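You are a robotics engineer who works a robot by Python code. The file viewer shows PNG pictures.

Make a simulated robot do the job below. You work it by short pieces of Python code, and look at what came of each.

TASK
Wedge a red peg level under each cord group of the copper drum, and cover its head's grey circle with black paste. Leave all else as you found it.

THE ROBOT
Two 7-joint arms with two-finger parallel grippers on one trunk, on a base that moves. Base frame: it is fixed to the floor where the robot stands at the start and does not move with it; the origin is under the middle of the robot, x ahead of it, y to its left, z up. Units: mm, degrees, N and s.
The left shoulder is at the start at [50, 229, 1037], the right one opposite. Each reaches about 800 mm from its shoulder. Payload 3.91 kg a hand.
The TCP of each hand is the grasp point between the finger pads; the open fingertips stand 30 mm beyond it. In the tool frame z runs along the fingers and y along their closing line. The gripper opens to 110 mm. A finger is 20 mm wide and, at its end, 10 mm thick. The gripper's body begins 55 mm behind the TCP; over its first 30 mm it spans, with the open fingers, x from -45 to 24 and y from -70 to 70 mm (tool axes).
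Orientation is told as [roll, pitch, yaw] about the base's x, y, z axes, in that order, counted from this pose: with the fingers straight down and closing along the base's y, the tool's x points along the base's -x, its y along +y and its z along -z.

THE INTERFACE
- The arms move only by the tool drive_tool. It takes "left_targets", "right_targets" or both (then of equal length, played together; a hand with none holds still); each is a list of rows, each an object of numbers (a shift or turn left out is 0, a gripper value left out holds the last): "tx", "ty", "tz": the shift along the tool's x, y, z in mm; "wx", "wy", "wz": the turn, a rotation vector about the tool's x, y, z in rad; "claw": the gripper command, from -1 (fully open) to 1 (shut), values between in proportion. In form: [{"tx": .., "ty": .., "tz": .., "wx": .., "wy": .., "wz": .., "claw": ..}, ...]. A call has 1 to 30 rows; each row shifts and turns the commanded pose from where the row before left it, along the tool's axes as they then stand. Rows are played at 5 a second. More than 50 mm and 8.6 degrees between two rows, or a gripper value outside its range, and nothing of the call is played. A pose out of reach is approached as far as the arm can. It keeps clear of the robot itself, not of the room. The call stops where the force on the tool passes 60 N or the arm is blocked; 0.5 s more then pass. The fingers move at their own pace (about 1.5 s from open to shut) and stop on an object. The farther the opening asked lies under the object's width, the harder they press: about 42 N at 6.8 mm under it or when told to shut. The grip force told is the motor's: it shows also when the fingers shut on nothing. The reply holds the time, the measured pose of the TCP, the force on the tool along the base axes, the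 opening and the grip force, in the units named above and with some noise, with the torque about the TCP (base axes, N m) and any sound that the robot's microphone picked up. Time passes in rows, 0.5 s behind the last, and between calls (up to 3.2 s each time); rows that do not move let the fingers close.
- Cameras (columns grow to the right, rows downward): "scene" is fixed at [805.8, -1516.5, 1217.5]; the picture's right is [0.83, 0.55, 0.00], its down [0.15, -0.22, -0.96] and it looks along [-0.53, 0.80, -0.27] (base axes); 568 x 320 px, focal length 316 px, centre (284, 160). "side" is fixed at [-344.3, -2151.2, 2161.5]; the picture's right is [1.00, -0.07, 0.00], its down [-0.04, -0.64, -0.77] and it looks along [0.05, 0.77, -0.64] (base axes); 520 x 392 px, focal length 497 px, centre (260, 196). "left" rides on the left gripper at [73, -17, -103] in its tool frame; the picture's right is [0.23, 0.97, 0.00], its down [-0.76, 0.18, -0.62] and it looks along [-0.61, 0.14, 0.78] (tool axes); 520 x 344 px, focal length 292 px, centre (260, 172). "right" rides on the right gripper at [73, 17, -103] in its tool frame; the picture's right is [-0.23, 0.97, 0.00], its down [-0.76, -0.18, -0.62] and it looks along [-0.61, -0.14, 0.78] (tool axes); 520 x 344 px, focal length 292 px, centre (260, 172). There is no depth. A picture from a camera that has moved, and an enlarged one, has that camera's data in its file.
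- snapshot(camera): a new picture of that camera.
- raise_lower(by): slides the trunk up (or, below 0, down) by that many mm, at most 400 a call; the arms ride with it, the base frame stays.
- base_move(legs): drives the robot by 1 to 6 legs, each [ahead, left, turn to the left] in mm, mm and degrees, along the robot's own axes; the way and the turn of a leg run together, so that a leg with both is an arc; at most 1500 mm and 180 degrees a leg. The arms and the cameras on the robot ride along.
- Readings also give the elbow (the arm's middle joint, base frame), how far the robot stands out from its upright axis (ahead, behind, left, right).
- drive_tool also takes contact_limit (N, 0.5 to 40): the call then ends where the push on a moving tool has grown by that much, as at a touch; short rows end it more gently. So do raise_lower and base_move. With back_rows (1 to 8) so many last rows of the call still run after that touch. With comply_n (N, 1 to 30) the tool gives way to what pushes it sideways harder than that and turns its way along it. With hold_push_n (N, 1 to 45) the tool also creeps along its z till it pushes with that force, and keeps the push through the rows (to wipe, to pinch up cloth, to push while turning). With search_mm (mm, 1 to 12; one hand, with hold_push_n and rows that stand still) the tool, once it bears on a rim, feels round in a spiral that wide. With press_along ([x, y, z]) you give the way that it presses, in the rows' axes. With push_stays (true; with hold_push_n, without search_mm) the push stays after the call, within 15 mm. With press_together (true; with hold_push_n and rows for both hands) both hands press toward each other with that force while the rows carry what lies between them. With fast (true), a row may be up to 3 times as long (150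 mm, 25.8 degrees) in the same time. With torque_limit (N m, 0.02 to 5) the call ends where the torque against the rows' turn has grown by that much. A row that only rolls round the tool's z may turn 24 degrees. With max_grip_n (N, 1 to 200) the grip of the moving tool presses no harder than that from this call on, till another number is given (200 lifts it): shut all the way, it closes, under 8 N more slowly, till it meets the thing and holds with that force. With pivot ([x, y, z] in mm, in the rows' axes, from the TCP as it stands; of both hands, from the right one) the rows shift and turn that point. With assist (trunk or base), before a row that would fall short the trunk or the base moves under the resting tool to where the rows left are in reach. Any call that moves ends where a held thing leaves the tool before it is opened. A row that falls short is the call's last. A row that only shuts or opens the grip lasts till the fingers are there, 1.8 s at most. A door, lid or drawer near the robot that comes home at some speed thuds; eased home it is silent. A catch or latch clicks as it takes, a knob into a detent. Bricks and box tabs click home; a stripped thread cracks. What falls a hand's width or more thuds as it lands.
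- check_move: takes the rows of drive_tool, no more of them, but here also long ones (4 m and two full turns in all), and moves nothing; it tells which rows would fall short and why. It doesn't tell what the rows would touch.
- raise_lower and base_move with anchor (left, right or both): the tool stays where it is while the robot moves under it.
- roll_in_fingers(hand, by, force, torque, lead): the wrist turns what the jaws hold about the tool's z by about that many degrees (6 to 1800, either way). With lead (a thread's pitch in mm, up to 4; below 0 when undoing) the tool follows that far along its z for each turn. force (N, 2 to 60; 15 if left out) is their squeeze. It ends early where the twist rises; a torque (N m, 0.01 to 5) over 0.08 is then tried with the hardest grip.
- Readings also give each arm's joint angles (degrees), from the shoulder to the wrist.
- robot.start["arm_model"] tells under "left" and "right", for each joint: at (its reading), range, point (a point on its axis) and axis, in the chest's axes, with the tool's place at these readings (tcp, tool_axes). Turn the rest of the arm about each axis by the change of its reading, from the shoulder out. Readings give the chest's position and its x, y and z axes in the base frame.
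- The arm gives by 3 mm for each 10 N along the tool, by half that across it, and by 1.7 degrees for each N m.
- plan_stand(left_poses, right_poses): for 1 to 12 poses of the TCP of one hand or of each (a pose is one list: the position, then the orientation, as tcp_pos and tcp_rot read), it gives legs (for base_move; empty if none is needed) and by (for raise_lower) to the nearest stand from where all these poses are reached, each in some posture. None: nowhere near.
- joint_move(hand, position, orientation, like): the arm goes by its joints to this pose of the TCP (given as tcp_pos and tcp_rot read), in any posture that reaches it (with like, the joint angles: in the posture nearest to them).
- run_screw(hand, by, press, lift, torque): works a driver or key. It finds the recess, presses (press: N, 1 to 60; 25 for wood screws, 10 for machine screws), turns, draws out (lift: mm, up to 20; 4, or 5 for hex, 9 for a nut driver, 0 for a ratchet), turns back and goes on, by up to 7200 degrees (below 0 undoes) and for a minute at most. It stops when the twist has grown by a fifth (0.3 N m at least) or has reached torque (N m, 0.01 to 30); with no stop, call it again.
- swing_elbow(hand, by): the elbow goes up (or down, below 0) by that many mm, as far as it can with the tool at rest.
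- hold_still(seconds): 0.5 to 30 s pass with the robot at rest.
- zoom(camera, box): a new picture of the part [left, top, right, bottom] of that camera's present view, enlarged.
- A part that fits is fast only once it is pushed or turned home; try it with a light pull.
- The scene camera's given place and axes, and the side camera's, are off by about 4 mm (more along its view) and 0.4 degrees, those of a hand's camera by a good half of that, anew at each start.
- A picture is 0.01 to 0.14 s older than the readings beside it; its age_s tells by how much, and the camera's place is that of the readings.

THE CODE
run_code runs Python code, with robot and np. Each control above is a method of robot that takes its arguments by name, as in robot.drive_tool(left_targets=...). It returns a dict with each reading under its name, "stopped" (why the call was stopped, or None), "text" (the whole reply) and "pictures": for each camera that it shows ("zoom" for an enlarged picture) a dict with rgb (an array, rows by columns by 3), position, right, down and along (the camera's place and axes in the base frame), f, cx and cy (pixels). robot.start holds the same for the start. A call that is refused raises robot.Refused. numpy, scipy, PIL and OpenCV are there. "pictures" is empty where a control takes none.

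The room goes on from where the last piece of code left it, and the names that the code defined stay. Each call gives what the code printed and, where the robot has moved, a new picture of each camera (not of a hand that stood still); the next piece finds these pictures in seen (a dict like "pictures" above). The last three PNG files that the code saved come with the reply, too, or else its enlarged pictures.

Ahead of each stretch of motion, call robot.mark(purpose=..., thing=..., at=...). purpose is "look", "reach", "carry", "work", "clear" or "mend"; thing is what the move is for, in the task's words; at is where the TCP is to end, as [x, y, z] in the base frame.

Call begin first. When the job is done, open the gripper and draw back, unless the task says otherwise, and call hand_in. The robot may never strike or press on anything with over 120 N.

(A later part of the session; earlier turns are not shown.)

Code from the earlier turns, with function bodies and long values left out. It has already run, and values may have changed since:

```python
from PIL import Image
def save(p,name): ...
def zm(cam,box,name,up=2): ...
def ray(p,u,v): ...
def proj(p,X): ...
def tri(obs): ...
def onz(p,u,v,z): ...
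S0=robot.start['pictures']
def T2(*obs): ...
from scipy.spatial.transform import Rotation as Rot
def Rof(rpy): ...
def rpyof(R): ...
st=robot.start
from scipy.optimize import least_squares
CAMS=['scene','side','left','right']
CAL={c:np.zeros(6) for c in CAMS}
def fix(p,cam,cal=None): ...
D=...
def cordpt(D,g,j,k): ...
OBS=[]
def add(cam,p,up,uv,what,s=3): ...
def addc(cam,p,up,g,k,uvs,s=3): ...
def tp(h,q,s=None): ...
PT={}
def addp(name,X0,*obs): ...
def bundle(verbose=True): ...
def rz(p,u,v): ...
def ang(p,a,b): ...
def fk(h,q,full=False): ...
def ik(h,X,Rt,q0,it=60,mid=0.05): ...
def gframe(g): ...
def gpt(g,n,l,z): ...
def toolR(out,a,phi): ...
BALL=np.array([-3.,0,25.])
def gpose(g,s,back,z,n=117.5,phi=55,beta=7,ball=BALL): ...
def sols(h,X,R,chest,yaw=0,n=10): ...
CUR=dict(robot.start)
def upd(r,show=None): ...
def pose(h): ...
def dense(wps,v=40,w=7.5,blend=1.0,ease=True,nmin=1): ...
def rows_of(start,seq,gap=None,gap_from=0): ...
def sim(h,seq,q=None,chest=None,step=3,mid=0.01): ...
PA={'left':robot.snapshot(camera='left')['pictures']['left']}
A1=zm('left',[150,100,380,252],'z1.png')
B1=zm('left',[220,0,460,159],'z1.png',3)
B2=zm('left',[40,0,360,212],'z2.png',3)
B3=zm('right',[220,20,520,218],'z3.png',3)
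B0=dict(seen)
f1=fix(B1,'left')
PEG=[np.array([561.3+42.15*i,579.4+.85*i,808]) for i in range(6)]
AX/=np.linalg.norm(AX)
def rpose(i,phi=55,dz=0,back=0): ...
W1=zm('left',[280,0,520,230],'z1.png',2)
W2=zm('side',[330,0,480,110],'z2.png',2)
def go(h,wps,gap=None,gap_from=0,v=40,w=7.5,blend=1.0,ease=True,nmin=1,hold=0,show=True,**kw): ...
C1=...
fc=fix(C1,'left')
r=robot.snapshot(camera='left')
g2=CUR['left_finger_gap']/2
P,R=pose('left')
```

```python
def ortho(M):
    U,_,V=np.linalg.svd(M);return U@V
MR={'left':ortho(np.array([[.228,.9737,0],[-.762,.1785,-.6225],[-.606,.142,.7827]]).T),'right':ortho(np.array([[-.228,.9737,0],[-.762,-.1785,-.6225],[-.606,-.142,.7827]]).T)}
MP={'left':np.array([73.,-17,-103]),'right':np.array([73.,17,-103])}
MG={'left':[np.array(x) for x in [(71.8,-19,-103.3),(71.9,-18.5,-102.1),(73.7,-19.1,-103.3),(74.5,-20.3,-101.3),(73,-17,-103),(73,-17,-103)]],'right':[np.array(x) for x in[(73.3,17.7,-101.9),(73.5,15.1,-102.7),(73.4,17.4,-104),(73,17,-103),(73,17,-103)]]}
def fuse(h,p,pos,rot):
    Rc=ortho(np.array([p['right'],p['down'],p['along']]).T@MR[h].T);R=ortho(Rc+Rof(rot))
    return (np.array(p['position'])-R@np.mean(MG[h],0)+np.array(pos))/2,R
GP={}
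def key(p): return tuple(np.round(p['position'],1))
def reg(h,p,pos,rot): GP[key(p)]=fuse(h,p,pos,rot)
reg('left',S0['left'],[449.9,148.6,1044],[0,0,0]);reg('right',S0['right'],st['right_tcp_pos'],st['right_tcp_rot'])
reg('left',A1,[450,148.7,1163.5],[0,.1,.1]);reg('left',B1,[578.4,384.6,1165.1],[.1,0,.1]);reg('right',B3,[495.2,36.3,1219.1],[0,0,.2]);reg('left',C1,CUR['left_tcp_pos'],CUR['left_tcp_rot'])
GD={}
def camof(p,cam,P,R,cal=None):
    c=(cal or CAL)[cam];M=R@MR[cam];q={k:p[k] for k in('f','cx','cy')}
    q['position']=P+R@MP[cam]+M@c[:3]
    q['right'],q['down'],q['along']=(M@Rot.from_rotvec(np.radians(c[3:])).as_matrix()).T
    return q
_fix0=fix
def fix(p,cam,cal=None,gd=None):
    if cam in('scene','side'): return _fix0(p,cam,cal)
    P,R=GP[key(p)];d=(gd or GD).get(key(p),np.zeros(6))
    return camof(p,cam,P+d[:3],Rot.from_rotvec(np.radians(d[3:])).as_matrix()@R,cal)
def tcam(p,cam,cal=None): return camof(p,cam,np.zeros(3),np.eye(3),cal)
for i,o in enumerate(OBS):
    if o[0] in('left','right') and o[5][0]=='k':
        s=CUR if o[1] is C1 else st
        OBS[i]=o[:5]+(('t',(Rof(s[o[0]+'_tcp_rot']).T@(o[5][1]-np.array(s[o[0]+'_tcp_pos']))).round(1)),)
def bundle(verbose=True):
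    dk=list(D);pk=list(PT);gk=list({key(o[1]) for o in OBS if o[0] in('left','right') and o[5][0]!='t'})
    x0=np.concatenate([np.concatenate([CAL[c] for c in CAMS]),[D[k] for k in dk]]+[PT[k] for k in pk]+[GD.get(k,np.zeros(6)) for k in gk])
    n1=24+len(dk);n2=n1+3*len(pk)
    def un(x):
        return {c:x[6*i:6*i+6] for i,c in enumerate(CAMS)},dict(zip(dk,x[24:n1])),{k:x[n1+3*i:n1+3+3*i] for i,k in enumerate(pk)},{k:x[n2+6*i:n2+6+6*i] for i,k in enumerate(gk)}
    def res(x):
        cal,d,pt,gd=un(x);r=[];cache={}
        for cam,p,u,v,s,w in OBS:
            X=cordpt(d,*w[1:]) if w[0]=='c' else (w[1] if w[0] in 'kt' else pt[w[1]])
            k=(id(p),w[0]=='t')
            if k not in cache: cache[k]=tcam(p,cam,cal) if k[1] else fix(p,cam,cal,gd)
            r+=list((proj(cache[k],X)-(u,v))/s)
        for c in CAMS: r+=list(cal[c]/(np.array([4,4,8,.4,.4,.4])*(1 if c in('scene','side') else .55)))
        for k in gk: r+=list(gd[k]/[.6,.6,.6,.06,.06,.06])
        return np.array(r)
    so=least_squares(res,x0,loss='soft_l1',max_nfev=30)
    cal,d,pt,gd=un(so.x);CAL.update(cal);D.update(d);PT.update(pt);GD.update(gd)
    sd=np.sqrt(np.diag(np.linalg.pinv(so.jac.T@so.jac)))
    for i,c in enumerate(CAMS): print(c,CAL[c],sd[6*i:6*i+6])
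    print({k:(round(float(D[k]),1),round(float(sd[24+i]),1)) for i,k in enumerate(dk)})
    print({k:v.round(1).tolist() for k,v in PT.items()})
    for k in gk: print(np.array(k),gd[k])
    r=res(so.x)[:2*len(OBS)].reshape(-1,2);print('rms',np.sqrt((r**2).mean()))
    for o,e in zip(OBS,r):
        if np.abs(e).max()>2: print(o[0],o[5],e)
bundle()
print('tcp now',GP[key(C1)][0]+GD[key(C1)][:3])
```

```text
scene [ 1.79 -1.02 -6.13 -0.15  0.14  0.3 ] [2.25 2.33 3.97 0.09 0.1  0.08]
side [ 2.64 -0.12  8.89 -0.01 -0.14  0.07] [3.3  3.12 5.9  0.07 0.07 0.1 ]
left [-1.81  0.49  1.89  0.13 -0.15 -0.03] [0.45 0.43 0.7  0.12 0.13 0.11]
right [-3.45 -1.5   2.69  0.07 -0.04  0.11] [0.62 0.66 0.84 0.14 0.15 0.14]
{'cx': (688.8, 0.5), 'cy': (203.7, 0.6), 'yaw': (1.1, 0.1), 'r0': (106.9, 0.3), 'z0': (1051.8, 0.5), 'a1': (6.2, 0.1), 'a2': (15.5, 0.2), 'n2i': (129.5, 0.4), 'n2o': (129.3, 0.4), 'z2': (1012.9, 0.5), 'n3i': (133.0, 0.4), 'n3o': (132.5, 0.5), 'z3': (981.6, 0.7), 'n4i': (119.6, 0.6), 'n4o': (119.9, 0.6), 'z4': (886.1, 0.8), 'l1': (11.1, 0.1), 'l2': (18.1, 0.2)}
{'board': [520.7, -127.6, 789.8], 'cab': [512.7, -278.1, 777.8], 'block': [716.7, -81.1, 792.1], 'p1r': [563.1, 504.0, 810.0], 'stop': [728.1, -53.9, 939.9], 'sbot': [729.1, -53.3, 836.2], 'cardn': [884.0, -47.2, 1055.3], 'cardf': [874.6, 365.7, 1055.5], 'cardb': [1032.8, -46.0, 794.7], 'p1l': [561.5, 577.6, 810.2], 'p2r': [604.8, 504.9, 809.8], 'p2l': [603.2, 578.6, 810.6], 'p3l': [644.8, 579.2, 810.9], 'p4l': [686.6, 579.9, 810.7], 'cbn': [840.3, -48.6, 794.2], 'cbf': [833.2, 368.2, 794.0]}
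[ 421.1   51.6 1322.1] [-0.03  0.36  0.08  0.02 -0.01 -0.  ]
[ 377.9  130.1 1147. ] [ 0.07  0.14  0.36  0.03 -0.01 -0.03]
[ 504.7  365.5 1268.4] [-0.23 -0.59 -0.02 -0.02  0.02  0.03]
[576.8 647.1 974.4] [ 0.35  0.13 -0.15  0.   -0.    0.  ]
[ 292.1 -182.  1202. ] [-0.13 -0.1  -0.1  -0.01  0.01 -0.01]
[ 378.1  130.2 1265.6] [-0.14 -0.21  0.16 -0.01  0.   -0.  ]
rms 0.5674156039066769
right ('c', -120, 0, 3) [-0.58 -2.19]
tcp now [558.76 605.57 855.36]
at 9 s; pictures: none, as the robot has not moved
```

```python
PEG=[np.array([561.5+41.75*i,577.7+.8*i,810.4]) for i in range(6)];PL=73.7
EST={'left':[GP[key(C1)][0]+GD[key(C1)][:3],GP[key(C1)][1],.25],'right':[np.array([495.5,36.2,1219.2]),Rof([0,0,.2]),.25]}
LAST={}
def pose(h): return EST[h][0].copy(),EST[h][1].copy()
_upd0=upd
def upd(r,show=None,pred=None):
    _upd0(r,show)
    for h in('left','right'):
        if h+'_tcp_pos' not in r: continue
        if h in r.get('pictures',{}): p=r['pictures'][h]
        else: p=robot.snapshot(camera=h)['pictures'][h]
        LAST[h]=p
        MG[h].append(Rof(r[h+'_tcp_rot']).T@(np.array(p['position'])-r[h+'_tcp_pos']))
        P,R=fuse(h,p,r[h+'_tcp_pos'],r[h+'_tcp_rot']);var=.36
        if pred and h in pred and np.linalg.norm(pred[h][0]-P)<3.5:
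            pv=EST[h][2]+pred[h][1];k=pv/(pv+var);P=pred[h][0]+k*(P-pred[h][0]);var=(1-k)*pv
        EST[h]=[P,R,var];GP[key(p)]=(P,R)
    return r
def go(h,wps,gap=None,gap_from=0,v=40,w=7.5,blend=1.0,ease=True,nmin=1,hold=0,show=True,**kw):
    s0=pose(h);seq=dense([s0]+list(wps),v,w,blend,ease,nmin);seq+=[seq[-1]]*hold
    rows=rows_of(s0,seq,gap,gap_from);o='left' if h=='right' else 'right'
    for i in range(0,len(rows),30):
        r=robot.drive_tool(**{h+'_targets':rows[i:i+30]},**kw)
        e=seq[min(i+29,len(seq)-1)];pred={o:(EST[o][0],.1)}
        if not r['stopped']: pred[h]=(e[0],.2+(np.linalg.norm(e[0]-s0[0])*.008+2*Rot.from_matrix(e[1]@s0[1].T).magnitude())**2)
        upd(r,h if show else None,pred)
        if r['stopped']: break
    p,R=pose(h);print('   est',p.round(1),'miss',(p-seq[-1][0]).round(1),np.degrees(Rot.from_matrix(R@seq[-1][1].T).as_rotvec()).round(1),'rows',len(rows))
    return r
def grip(h,gap,**kw):
    r=robot.drive_tool(**{h+'_targets':[{'claw':float(np.clip(1-gap/55,-1,1))}]},**kw)
    return upd(r,h,{k:(EST[k][0],.05) for k in EST})
from PIL import ImageDraw
def over(p,cam,name,pts=(),balls=(),up=2,tool=False):
    f=tcam(p,cam) if tool else fix(p,cam)
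    im=Image.fromarray(np.asarray(p['rgb']).astype(np.uint8));im=im.resize((im.width*up,im.height*up),Image.LANCZOS);d=ImageDraw.Draw(im)
    for X in pts:
        if (X-f['position'])@f['along']<=0: continue
        u,v=proj(f,X)*up;d.line([u-5,v,u+5,v],fill=(0,255,0));d.line([u,v-5,u,v+5],fill=(0,255,0))
    for X in balls:
        n=X-f['position'];n/=np.linalg.norm(n);a=np.cross(n,f['down']);a/=np.linalg.norm(a);b=np.cross(n,a)
        c=[tuple(proj(f,X+9.6*(a*np.cos(t)+b*np.sin(t)))*up) for t in np.linspace(0,2*np.pi,40)];d.line(c,fill=(0,255,255))
    im.save(name)
r=go('left',[rpose(0)],v=14,nmin=4)
C2=zm('left',[130,0,390,172],'z1.png',2)
over(C2,'left','z1.png',pts=[pose('left')[0]+pose('left')[1]@BALL],balls=[PEG[0],PEG[0]+PL*AX,PEG[1]])
```

```text
stopped: None | t 9.9 pos [562.8, 594.3, 825.4] rot [0.1, 55.0, 91.4] F [0.7, -0.2, -0.1] T [0.0, -0.02, 0.0] gap 32.6 grip 0.1
   q [51.6, 66.3, -77.8, 69.0, 143.2, -72.2, 69.2] elbow [291.7, 740.0, 1073.0] chest [128.9, 235.7, 1157.8] []
   est [561.3 595.3 826.4] miss [ 0.2 -1.1 -0.8] [0.  0.1 0.1] rows 4
at 10 s; pictures: scene, left, side, z1.png
```

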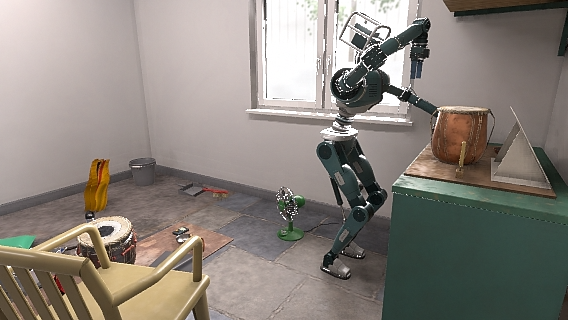

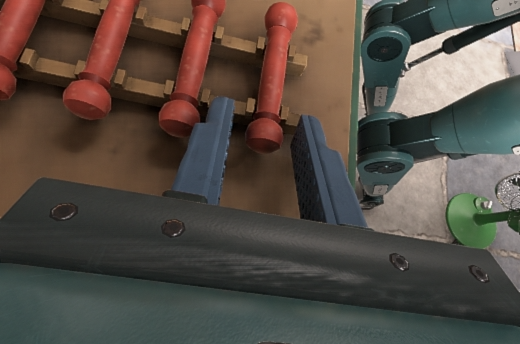

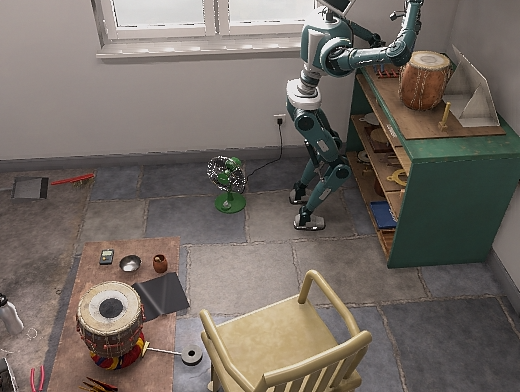

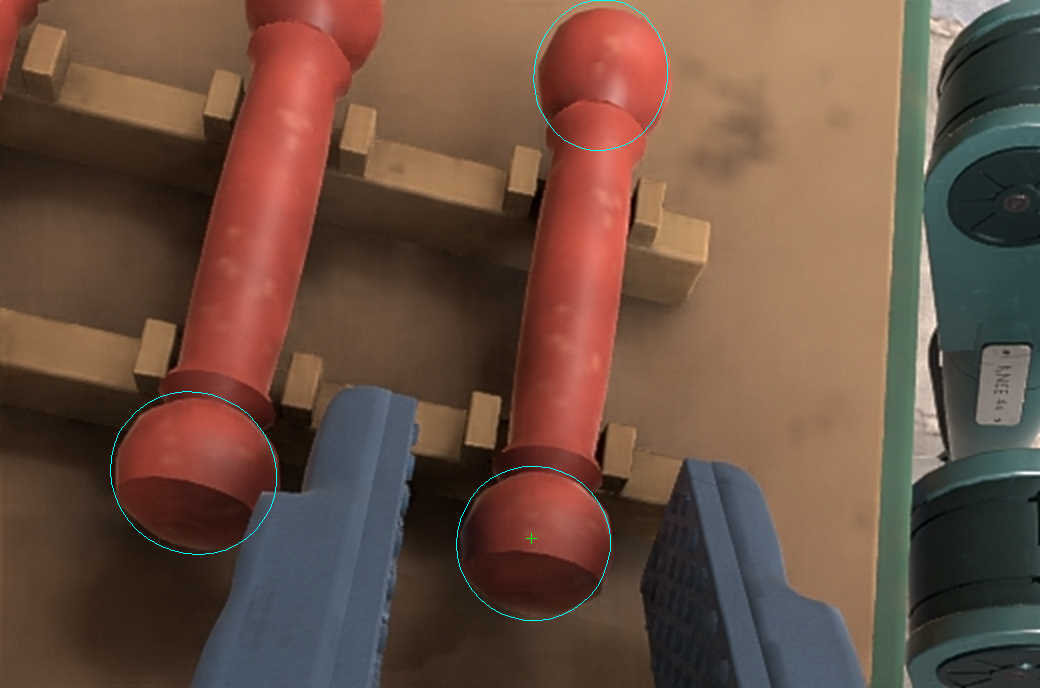

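```python
r=grip('left',0)
C3=zm('left',[130,0,390,172],'z1.png',2)
over(C3,'left','z1.png',pts=[pose('left')[0]+pose('left')[1]@BALL],balls=[PEG[0],PEG[0]+PL*AX,PEG[1]])
P,R=pose('left');print('knob in tool',R.T@(PEG[0]-P),R.T@AX)
wps=[(P+[0,0,55],R),gpose(180,1,175,990,n=125,beta=20),gpose(180,1,112,997,n=117.3)]
seq=dense([pose('left')]+wps,blend=1.0);print(len(seq));sim('left',seq+dense([seq[-1],gpose(180,1,37,997),gpose(180,1,37,925)]),step=2)
print(robot.check_move(left_targets=rows_of(pose('left'),seq+[gpose(180,1,37,997),gpose(180,1,37,925)]))['text'])
```

```text
stopped: None | t 10.7 pos [562.8, 594.4, 825.4] rot [0.1, 55.0, 91.4] F [0.3, 0.0, 0.6] T [-0.02, 0.02, -0.03] gap 17.3 grip 41.9
   q [51.6, 66.3, -77.8, 69.0, 143.2, -72.2, 69.2] elbow [291.7, 740.0, 1073.0] chest [128.8, 235.6, 1157.8] []
knob in tool [-2.93  0.39 23.2 ] [0.57 0.   0.82]
14
0 [561. 593. 847.] [ 50.  69. -73.  73. 141. -72.  72.] err 0.0 marg 23 elbow [ 282.  747. 1079.] wrist [556. 748. 955.]
2 [559. 569. 894.] [ 47.  75. -65.  87. 140. -65.  74.] err 0.0 marg 24 elbow [ 255.  759. 1096.] wrist [ 538.  724. 1001.]
4 [556. 528. 920.] [ 40.  79. -59. 101. 140. -50.  68.] err 0.0 marg 24 elbow [ 234.  766. 1107.] wrist [ 509.  683. 1019.]
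6 [552. 486. 944.] [ 33.  81. -53. 112. 140. -35.  59.] err 0.0 marg 24 elbow [ 222.  769. 1111.] wrist [ 482.  640. 1029.]
8 [549. 444. 968.] [ 27.  80. -47. 121. 136. -21.  51.] err 0.0 marg 23 elbow [ 220.  767. 1102.] wrist [ 459.  598. 1033.]
10 [547. 398. 989.] [ 25.  75. -47. 127. 121. -10.  53.] err 0.0 marg 17 elbow [ 231.  760. 1076.] wrist [ 443.  552. 1031.]
12 [551. 344. 998.] [ 59.  69. -87. 129. 113.  11.  51.] err 0.0 marg 15 elbow [ 290.  747. 1092.] wrist [ 441.  498. 1016.]
14 [553. 314. 998.] [ 64.  63. -93. 128. 123.  17.  38.] err 0.0 marg 16 elbow [ 319.  732. 1087.] wrist [ 442.  468. 1011.]
16 [553. 270. 980.] [ 66.  53. -98. 126. 131.  24.  30.] err 0.0 marg 18 elbow [ 360.  702. 1072.] wrist [442. 423. 993.]
18 [554. 258. 937.] [ 56.  49. -95. 120. 121.  24.  33.] err 0.0 marg 24 elbow [ 358.  687. 1036.] wrist [443. 411. 950.]
19 [554. 257. 927.] [ 54.  49. -94. 118. 119.  23.  34.] err 0.0 marg 26 elbow [ 354.  685. 1026.] wrist [443. 411. 940.]
every row is in reach
at 11 s; pictures: scene, left, side, z1.png
```

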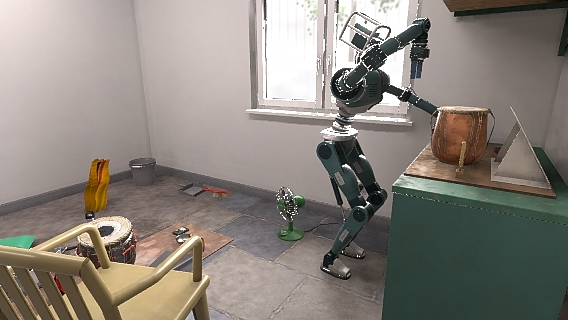

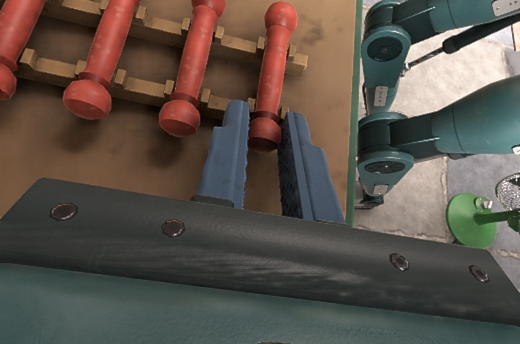

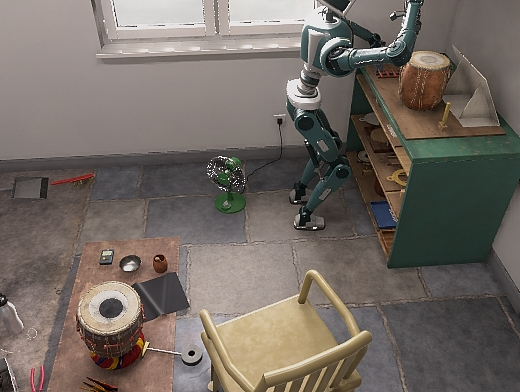

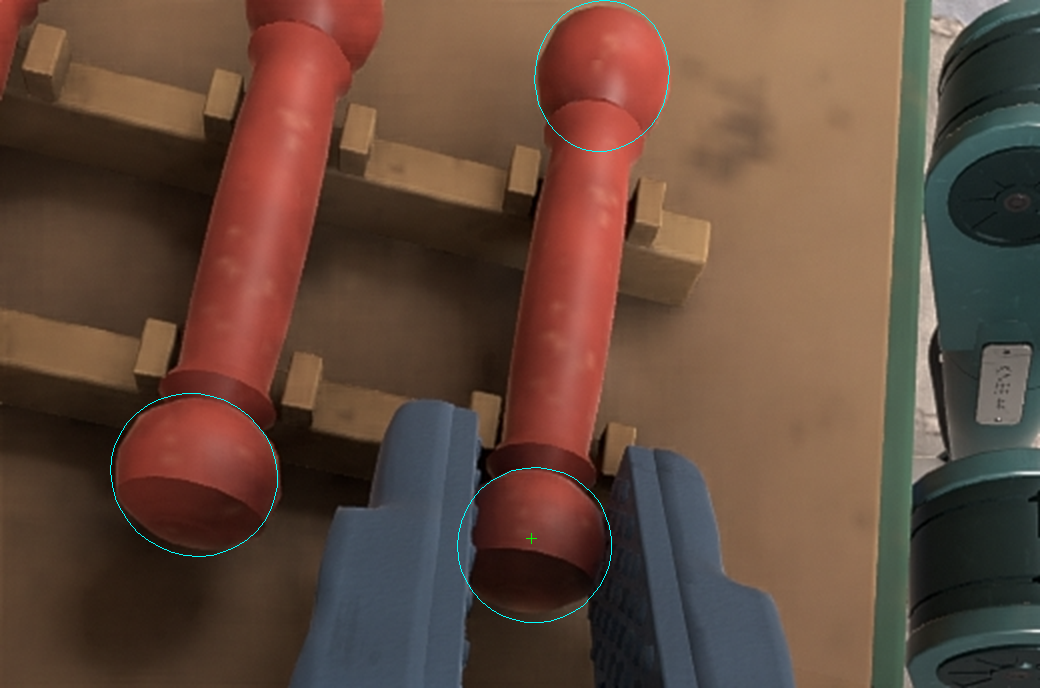

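```python
HB=np.array([-3,0,23.5])
robot.mark(purpose='carry',thing='red peg',at=gpose(180,1,37,997,ball=HB)[0].round().tolist())
P,R=pose('left')
r=go('left',[(P+[0,0,55],R),gpose(180,1,180,990,n=125,beta=20,ball=HB),gpose(180,1,120,997,n=117.3,ball=HB)],v=36,w=7)
E1=zm('left',[100,0,420,212],'z1.png',2)
def pegtool(hb=None,phi=55):
    hb=HB if hb is None else hb
    return [hb,hb+PL*np.array([np.cos(np.radians(phi)),0,np.sin(np.radians(phi))])]
def pegw(h='left',**k):
    P,R=pose(h);return [P+R@x for x in pegtool(**k)]
def cps(gs): return [cordpt(D,g,j,k) for g in gs for j in range(4) for k in(0,2,3,4)]
over(E1,'left','z1.png',pts=cps([180]),balls=pegw())
E2=zm('scene',[390,95,484,148],'z2.png');over(E2,'scene','z2.png',pts=cps([180,-120]),balls=pegw())
E3=zm('side',[365,45,451,110],'z3.png');over(E3,'side','z3.png',pts=cps([180,-120]),balls=pegw())
```

```text
stopped: None | t 14.3 pos [553.9, 337.7, 999.4] rot [-86.0, 5.8, 36.0] F [-1.0, 0.3, -0.6] T [0.02, 0.01, 0.03] gap 17.3 grip 41.3
   q [40.0, 65.7, -65.9, 128.2, 132.9, 5.5, 24.4] elbow [277.7, 738.9, 1052.3] chest [128.8, 235.7, 1157.9] []
   est [553.6 338.  999.7] miss [ 0.5 -0.7  0.7] [-0.1 -0.  -0.2] rows 15
at 14 s; pictures: scene, left, side, z1.png, z2.png, z3.png
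```

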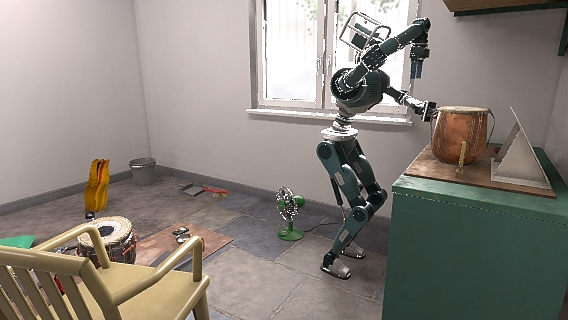

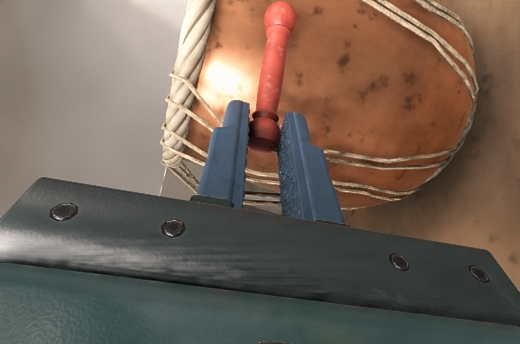

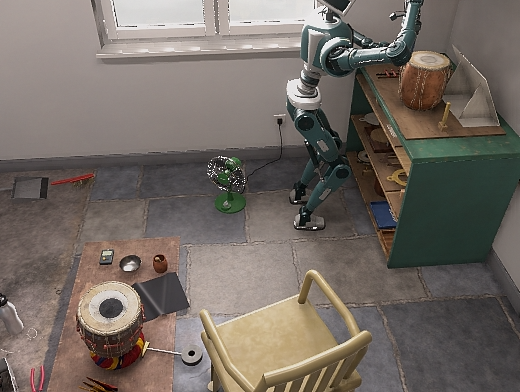

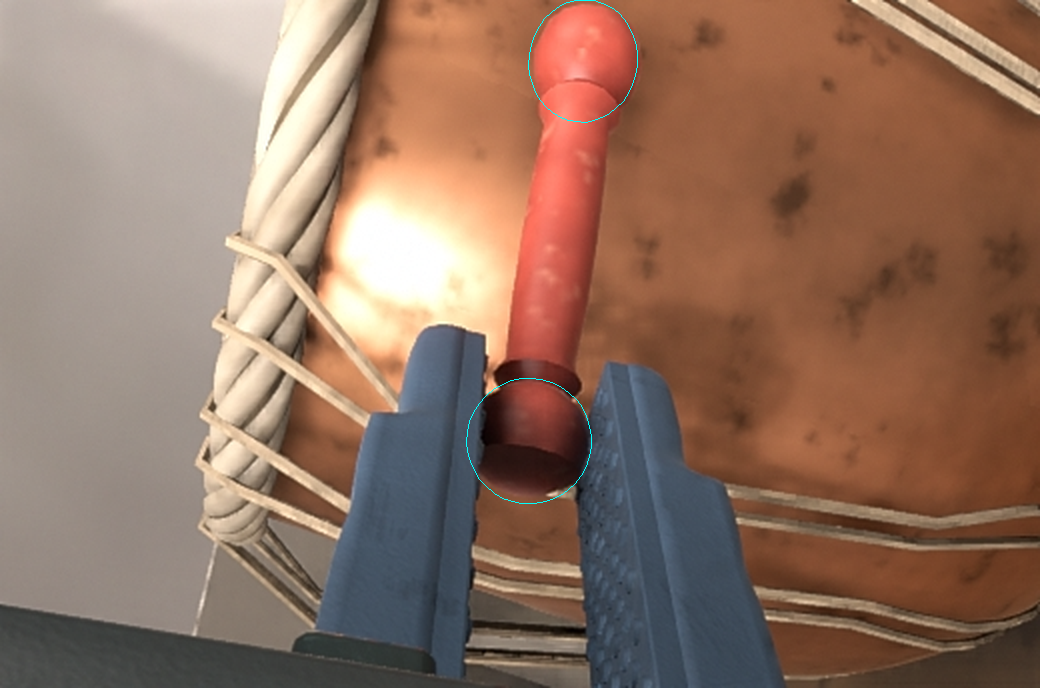

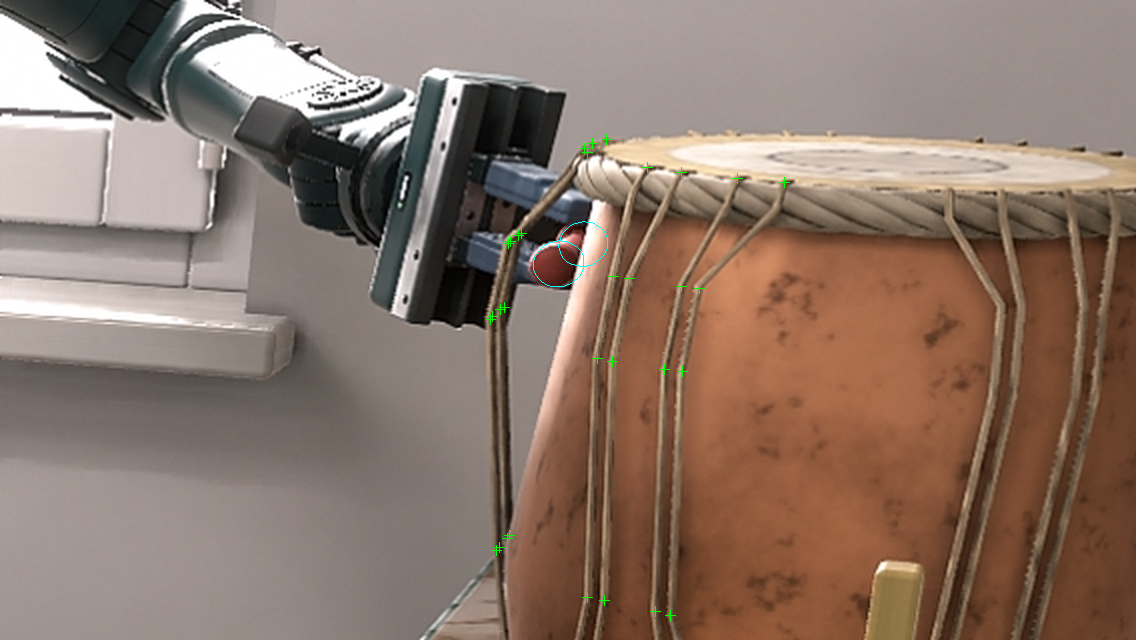

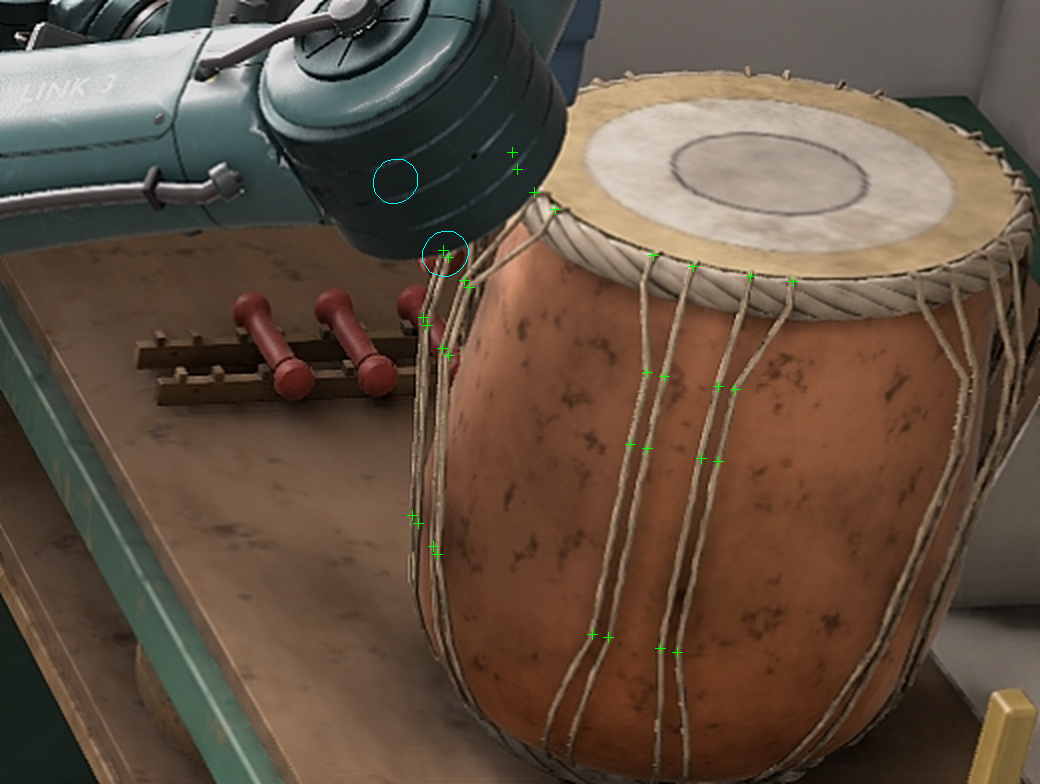

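```python
def look(g,side=False):
    a=zm('left',[100,0,420,212],'z1.png',2);over(a,'left','z1.png',pts=cps([g]),balls=pegw())
    b=zm('scene',[390,100,500,162],'z2.png');over(b,'scene','z2.png',pts=cps([180,-120]),balls=pegw())
    c=zm('right',[320,0,520,132],'z3.png');over(c,'right','z3.png',pts=cps([180,-120]),balls=pegw())
    return a,b,c
def nlz(g,X):
    r,t=gframe(g);d=X-gpt(g,0,0,0);return np.array([d@r,d@t,d[2]]).round(1)
r=go('left',[gpose(180,1,37,997,n=117.3,ball=HB)],v=12,ease=False,contact_limit=4)
print([nlz(180,x) for x in pegw()]);F1=look(180)
```

```text
stopped: None | t 18.1 pos [554.5, 254.5, 998.8] rot [-86.0, 5.7, 36.0] F [0.0, 0.9, 0.0] T [-0.04, 0.02, -0.01] gap 17.3 grip 42.1
   q [59.7, 51.4, -88.3, 127.1, 147.5, 22.4, 11.8] elbow [356.6, 694.6, 1051.6] chest [128.8, 235.7, 1157.9] []
   est [554.2 254.8 998.9] miss [-0.5 -0.9 -0. ] [ 0.  -0.  -0.2] rows 7
[array([117.8, -36.1, 997. ]), array([118.1,  37.6, 996.9])]
at 18 s; pictures: scene, left, side, z1.png, z2.png, z3.png
```

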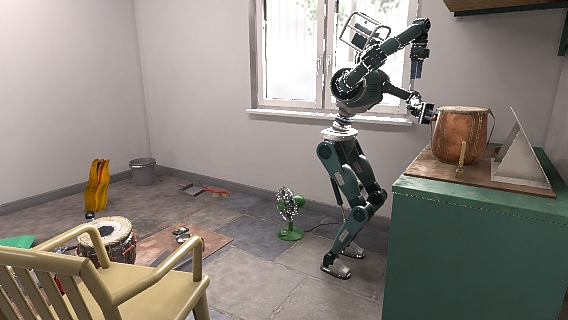

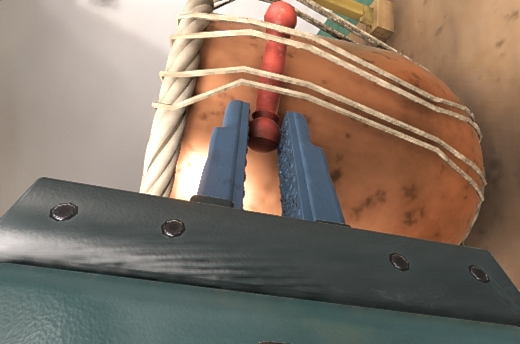

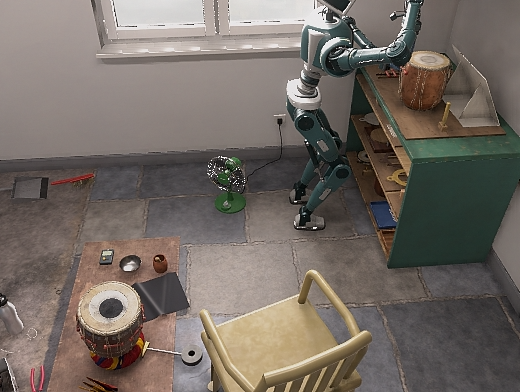

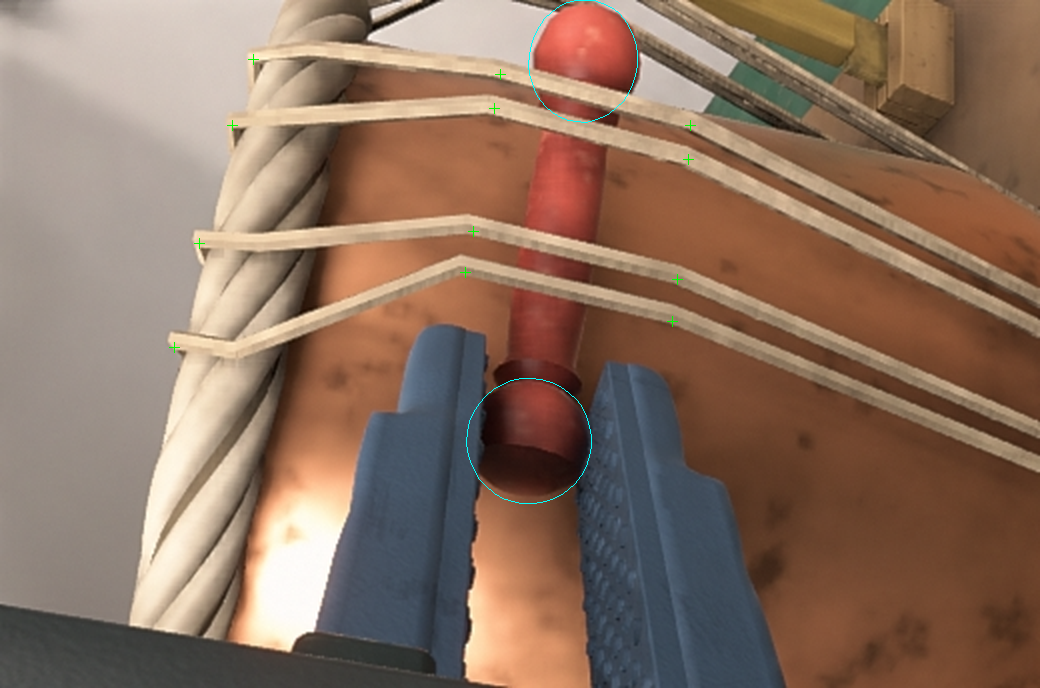

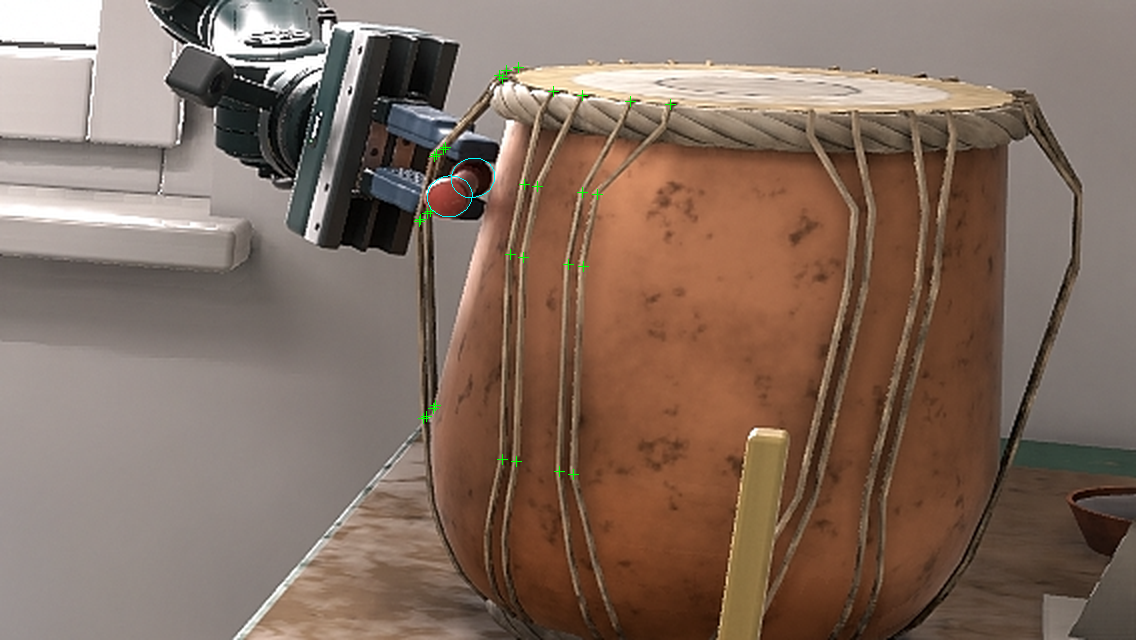

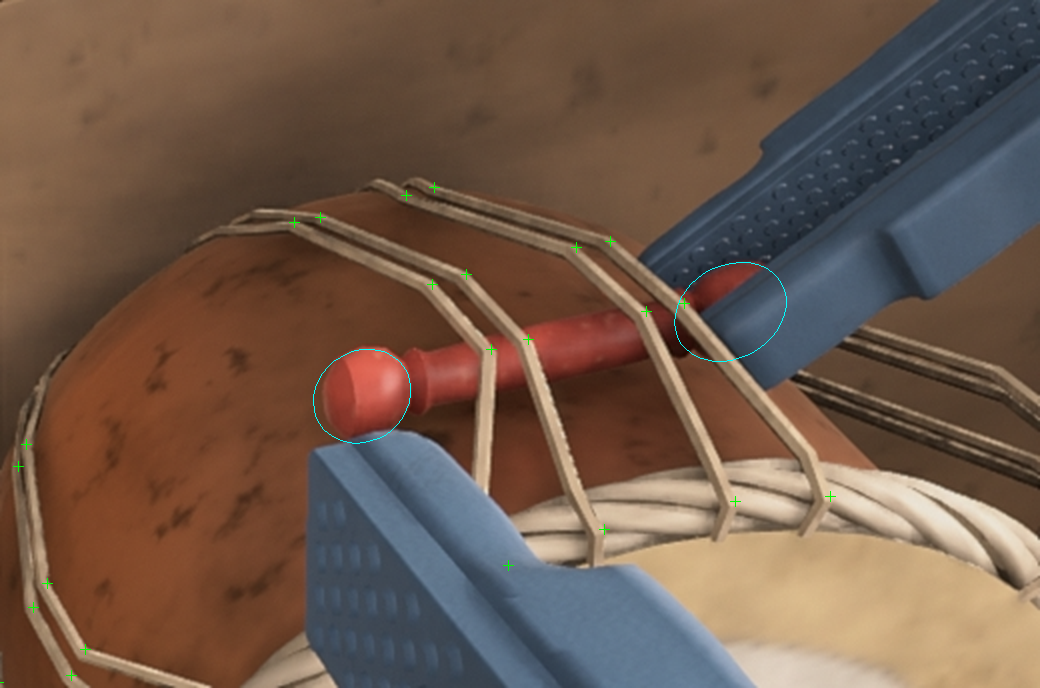

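```python
robot.mark(purpose='work',thing='red peg',at=gpose(180,1,37,930,ball=HB)[0].round().tolist())
r=go('left',[gpose(180,1,37,915,n=119,ball=HB)],v=5,ease=False,contact_limit=8)
print(r['text']);print([nlz(180,x) for x in pegw()]);F2=look(180)
```

```text
stopped: stopped in row 16 (left hand): the force on the tool changed by as much as was asked; the commanded pose now lies on the row's line, as far along as the tool got | t 21.7 pos [554.6, 256.4, 935.6] rot [-86.7, 5.6, 36.5] F [2.3, 1.3, 1.1] T [-0.04, -0.01, -0.04] gap 17.3 grip 41.8
   q [42.3, 48.1, -79.7, 119.4, 128.3, 17.4, 19.1] elbow [328.0, 680.7, 996.1] chest [128.8, 235.7, 1157.8] []
   est [554.2 255.7 935.4] miss [ 1.3  0.  18.4] [-0.5 -0.4  0.3] rows 17
clock: 21.7
left_tcp_pos: [554.6, 256.4, 935.6]
left_tcp_rot: [-86.7, 5.6, 36.5]
left_wrist_force: [2.3, 1.3, 1.1]
left_wrist_torque: [-0.04, -0.01, -0.04]
left_finger_gap: 17.3
left_gripper_force: 41.8
left_joint angles: [42.3, 48.1, -79.7, 119.4, 128.3, 17.4, 19.1]
left_elbow: [328.0, 680.7, 996.1]
right_tcp_pos: [495.7, 36.1, 1218.8]
right_tcp_rot: [0.0, 0.0, 0.2]
right_wrist_force: [-0.6, 0.7, -0.7]
right_wrist_torque: [-0.01, 0.01, -0.03]
right_finger_gap: 110.0
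right_gripper_force: 0.0
right_joint angles: [119.4, 46.4, -78.2, 104.7, -59.5, 115.0, -112.6]
right_elbow: [374.8, -204.4, 1272.9]
left joints allow a turn about the tool's z of: [230.0, -190.0]
trunk travel left (down, up): [-378.0, 125.0]
robot x, y, heading: [128.9, 235.0, -0.1]
stands out: [452.0, 295.0, 510.0, 506.0]
chest position: [128.8, 235.7, 1157.8]
chest axes: [[1.0, 0.0031, 0.0001], [-0.0031, 1.0, -0.0001], [-0.0001, 0.0001, 1.0]]
stopped in row 16 (left hand): the force on the tool changed by as much as was asked; the commanded pose now lies on the row's line, as far along as the tool got
[array([117.6, -37.1, 933.7]), array([117.2,  36.6, 934.3])]
at 22 s; pictures: scene, left, side, z1.png, z2.png, z3.png
```

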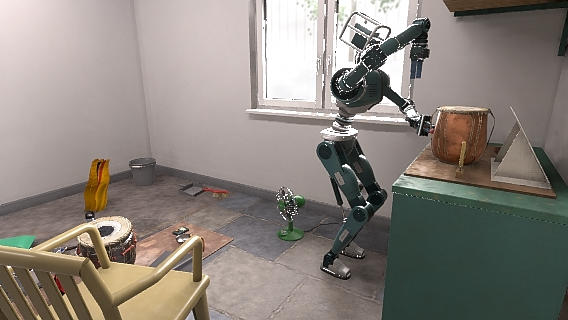

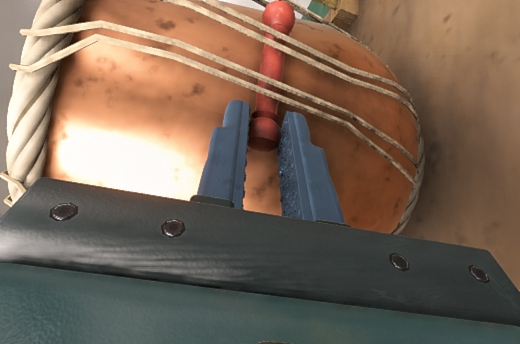

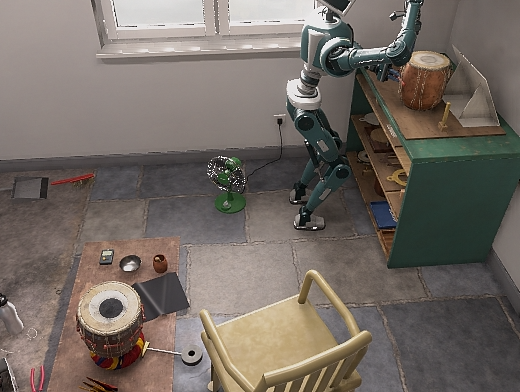

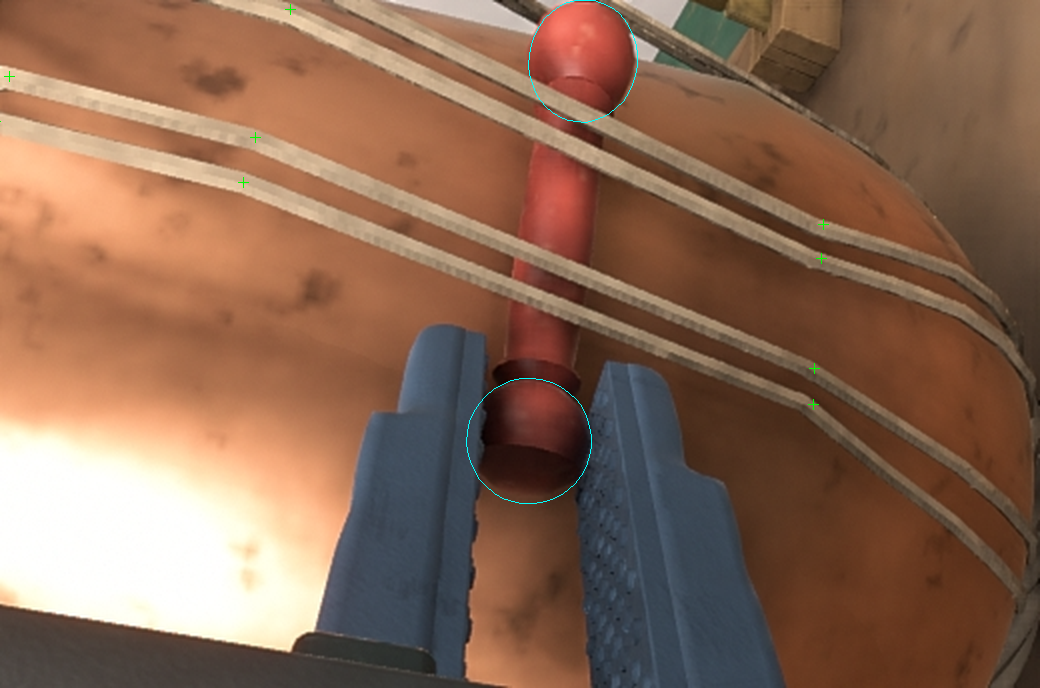

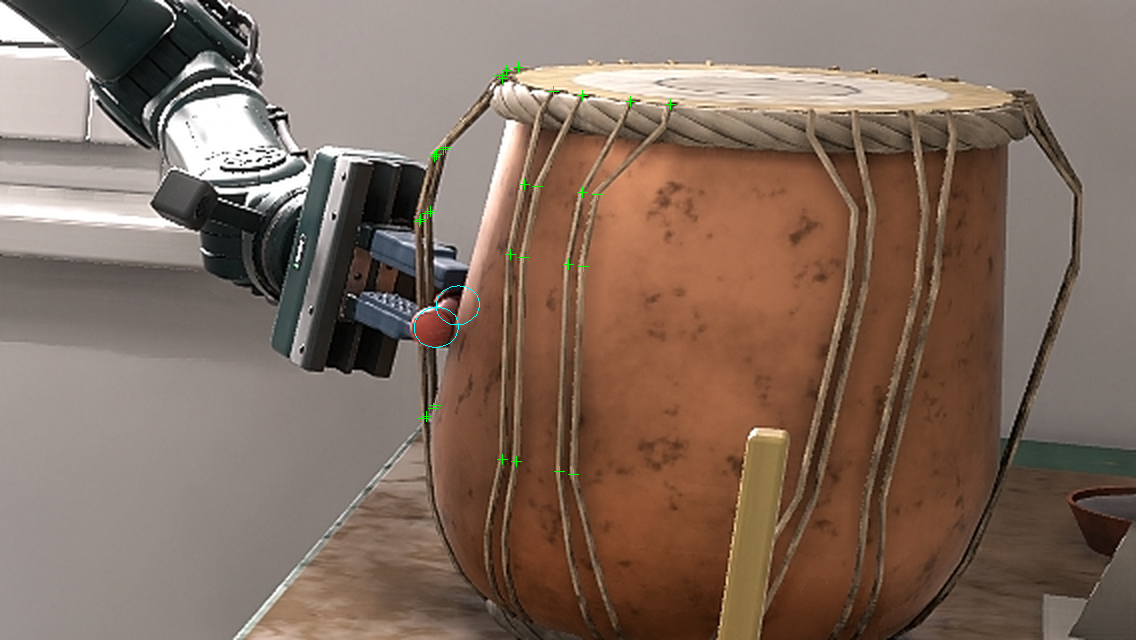

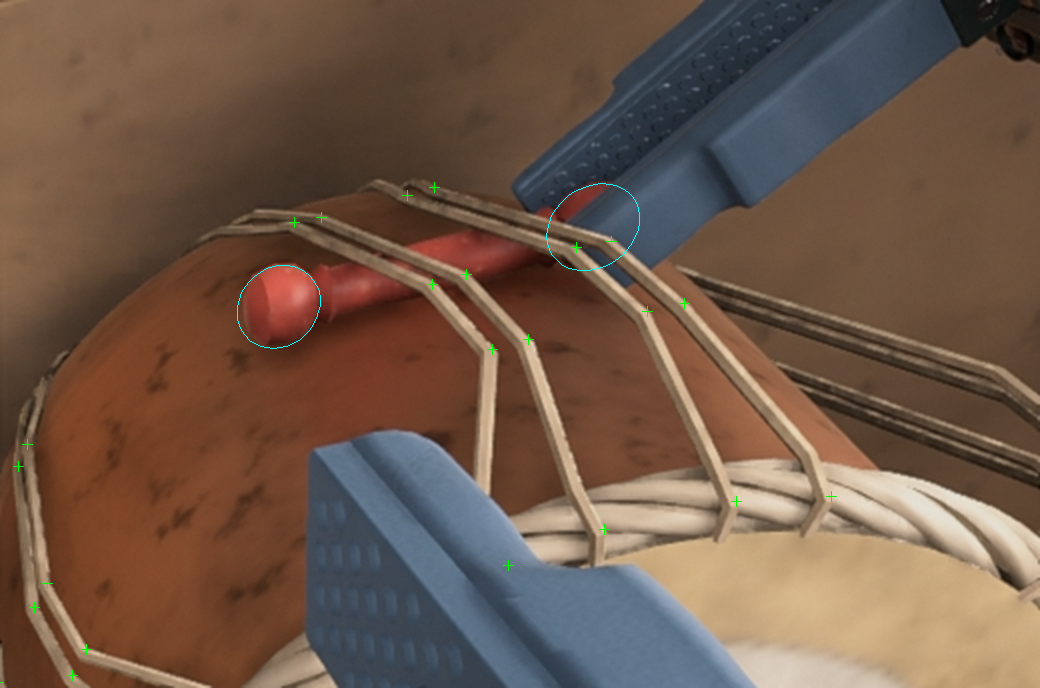

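```python
P,R=pose('left')
r=go('left',[(P+[0,0,-5],R)],v=2,ease=False,hold=3)
print([l for l in r['text'].split('\n') if 'mean' in l]);print([nlz(180,x) for x in pegw()]);F3=look(180)
```

```text
stopped: None | t 23.0 pos [554.1, 256.1, 935.0] rot [-87.0, 5.8, 36.7] F [1.9, 3.3, 6.7] T [-0.38, -0.1, -0.01] gap 17.3 grip 42.1
   q [41.4, 47.9, -78.9, 119.1, 127.1, 17.1, 19.7] elbow [328.3, 680.9, 993.3] chest [128.5, 236.0, 1157.9] []
   est [554.2 255.1 934.6] miss [-0.  -0.5  4.2] [-0.3 -0.1  0.2] rows 6
['left_mean force: [1.77, 2.81, 7.19]', 'right_mean force: [0.07, 0.09, 0.0]']
[array([117.6, -36.6, 933. ]), array([116.9,  37.1, 934.1])]
at 23 s; pictures: scene, side, z1.png, z2.png, z3.png
```

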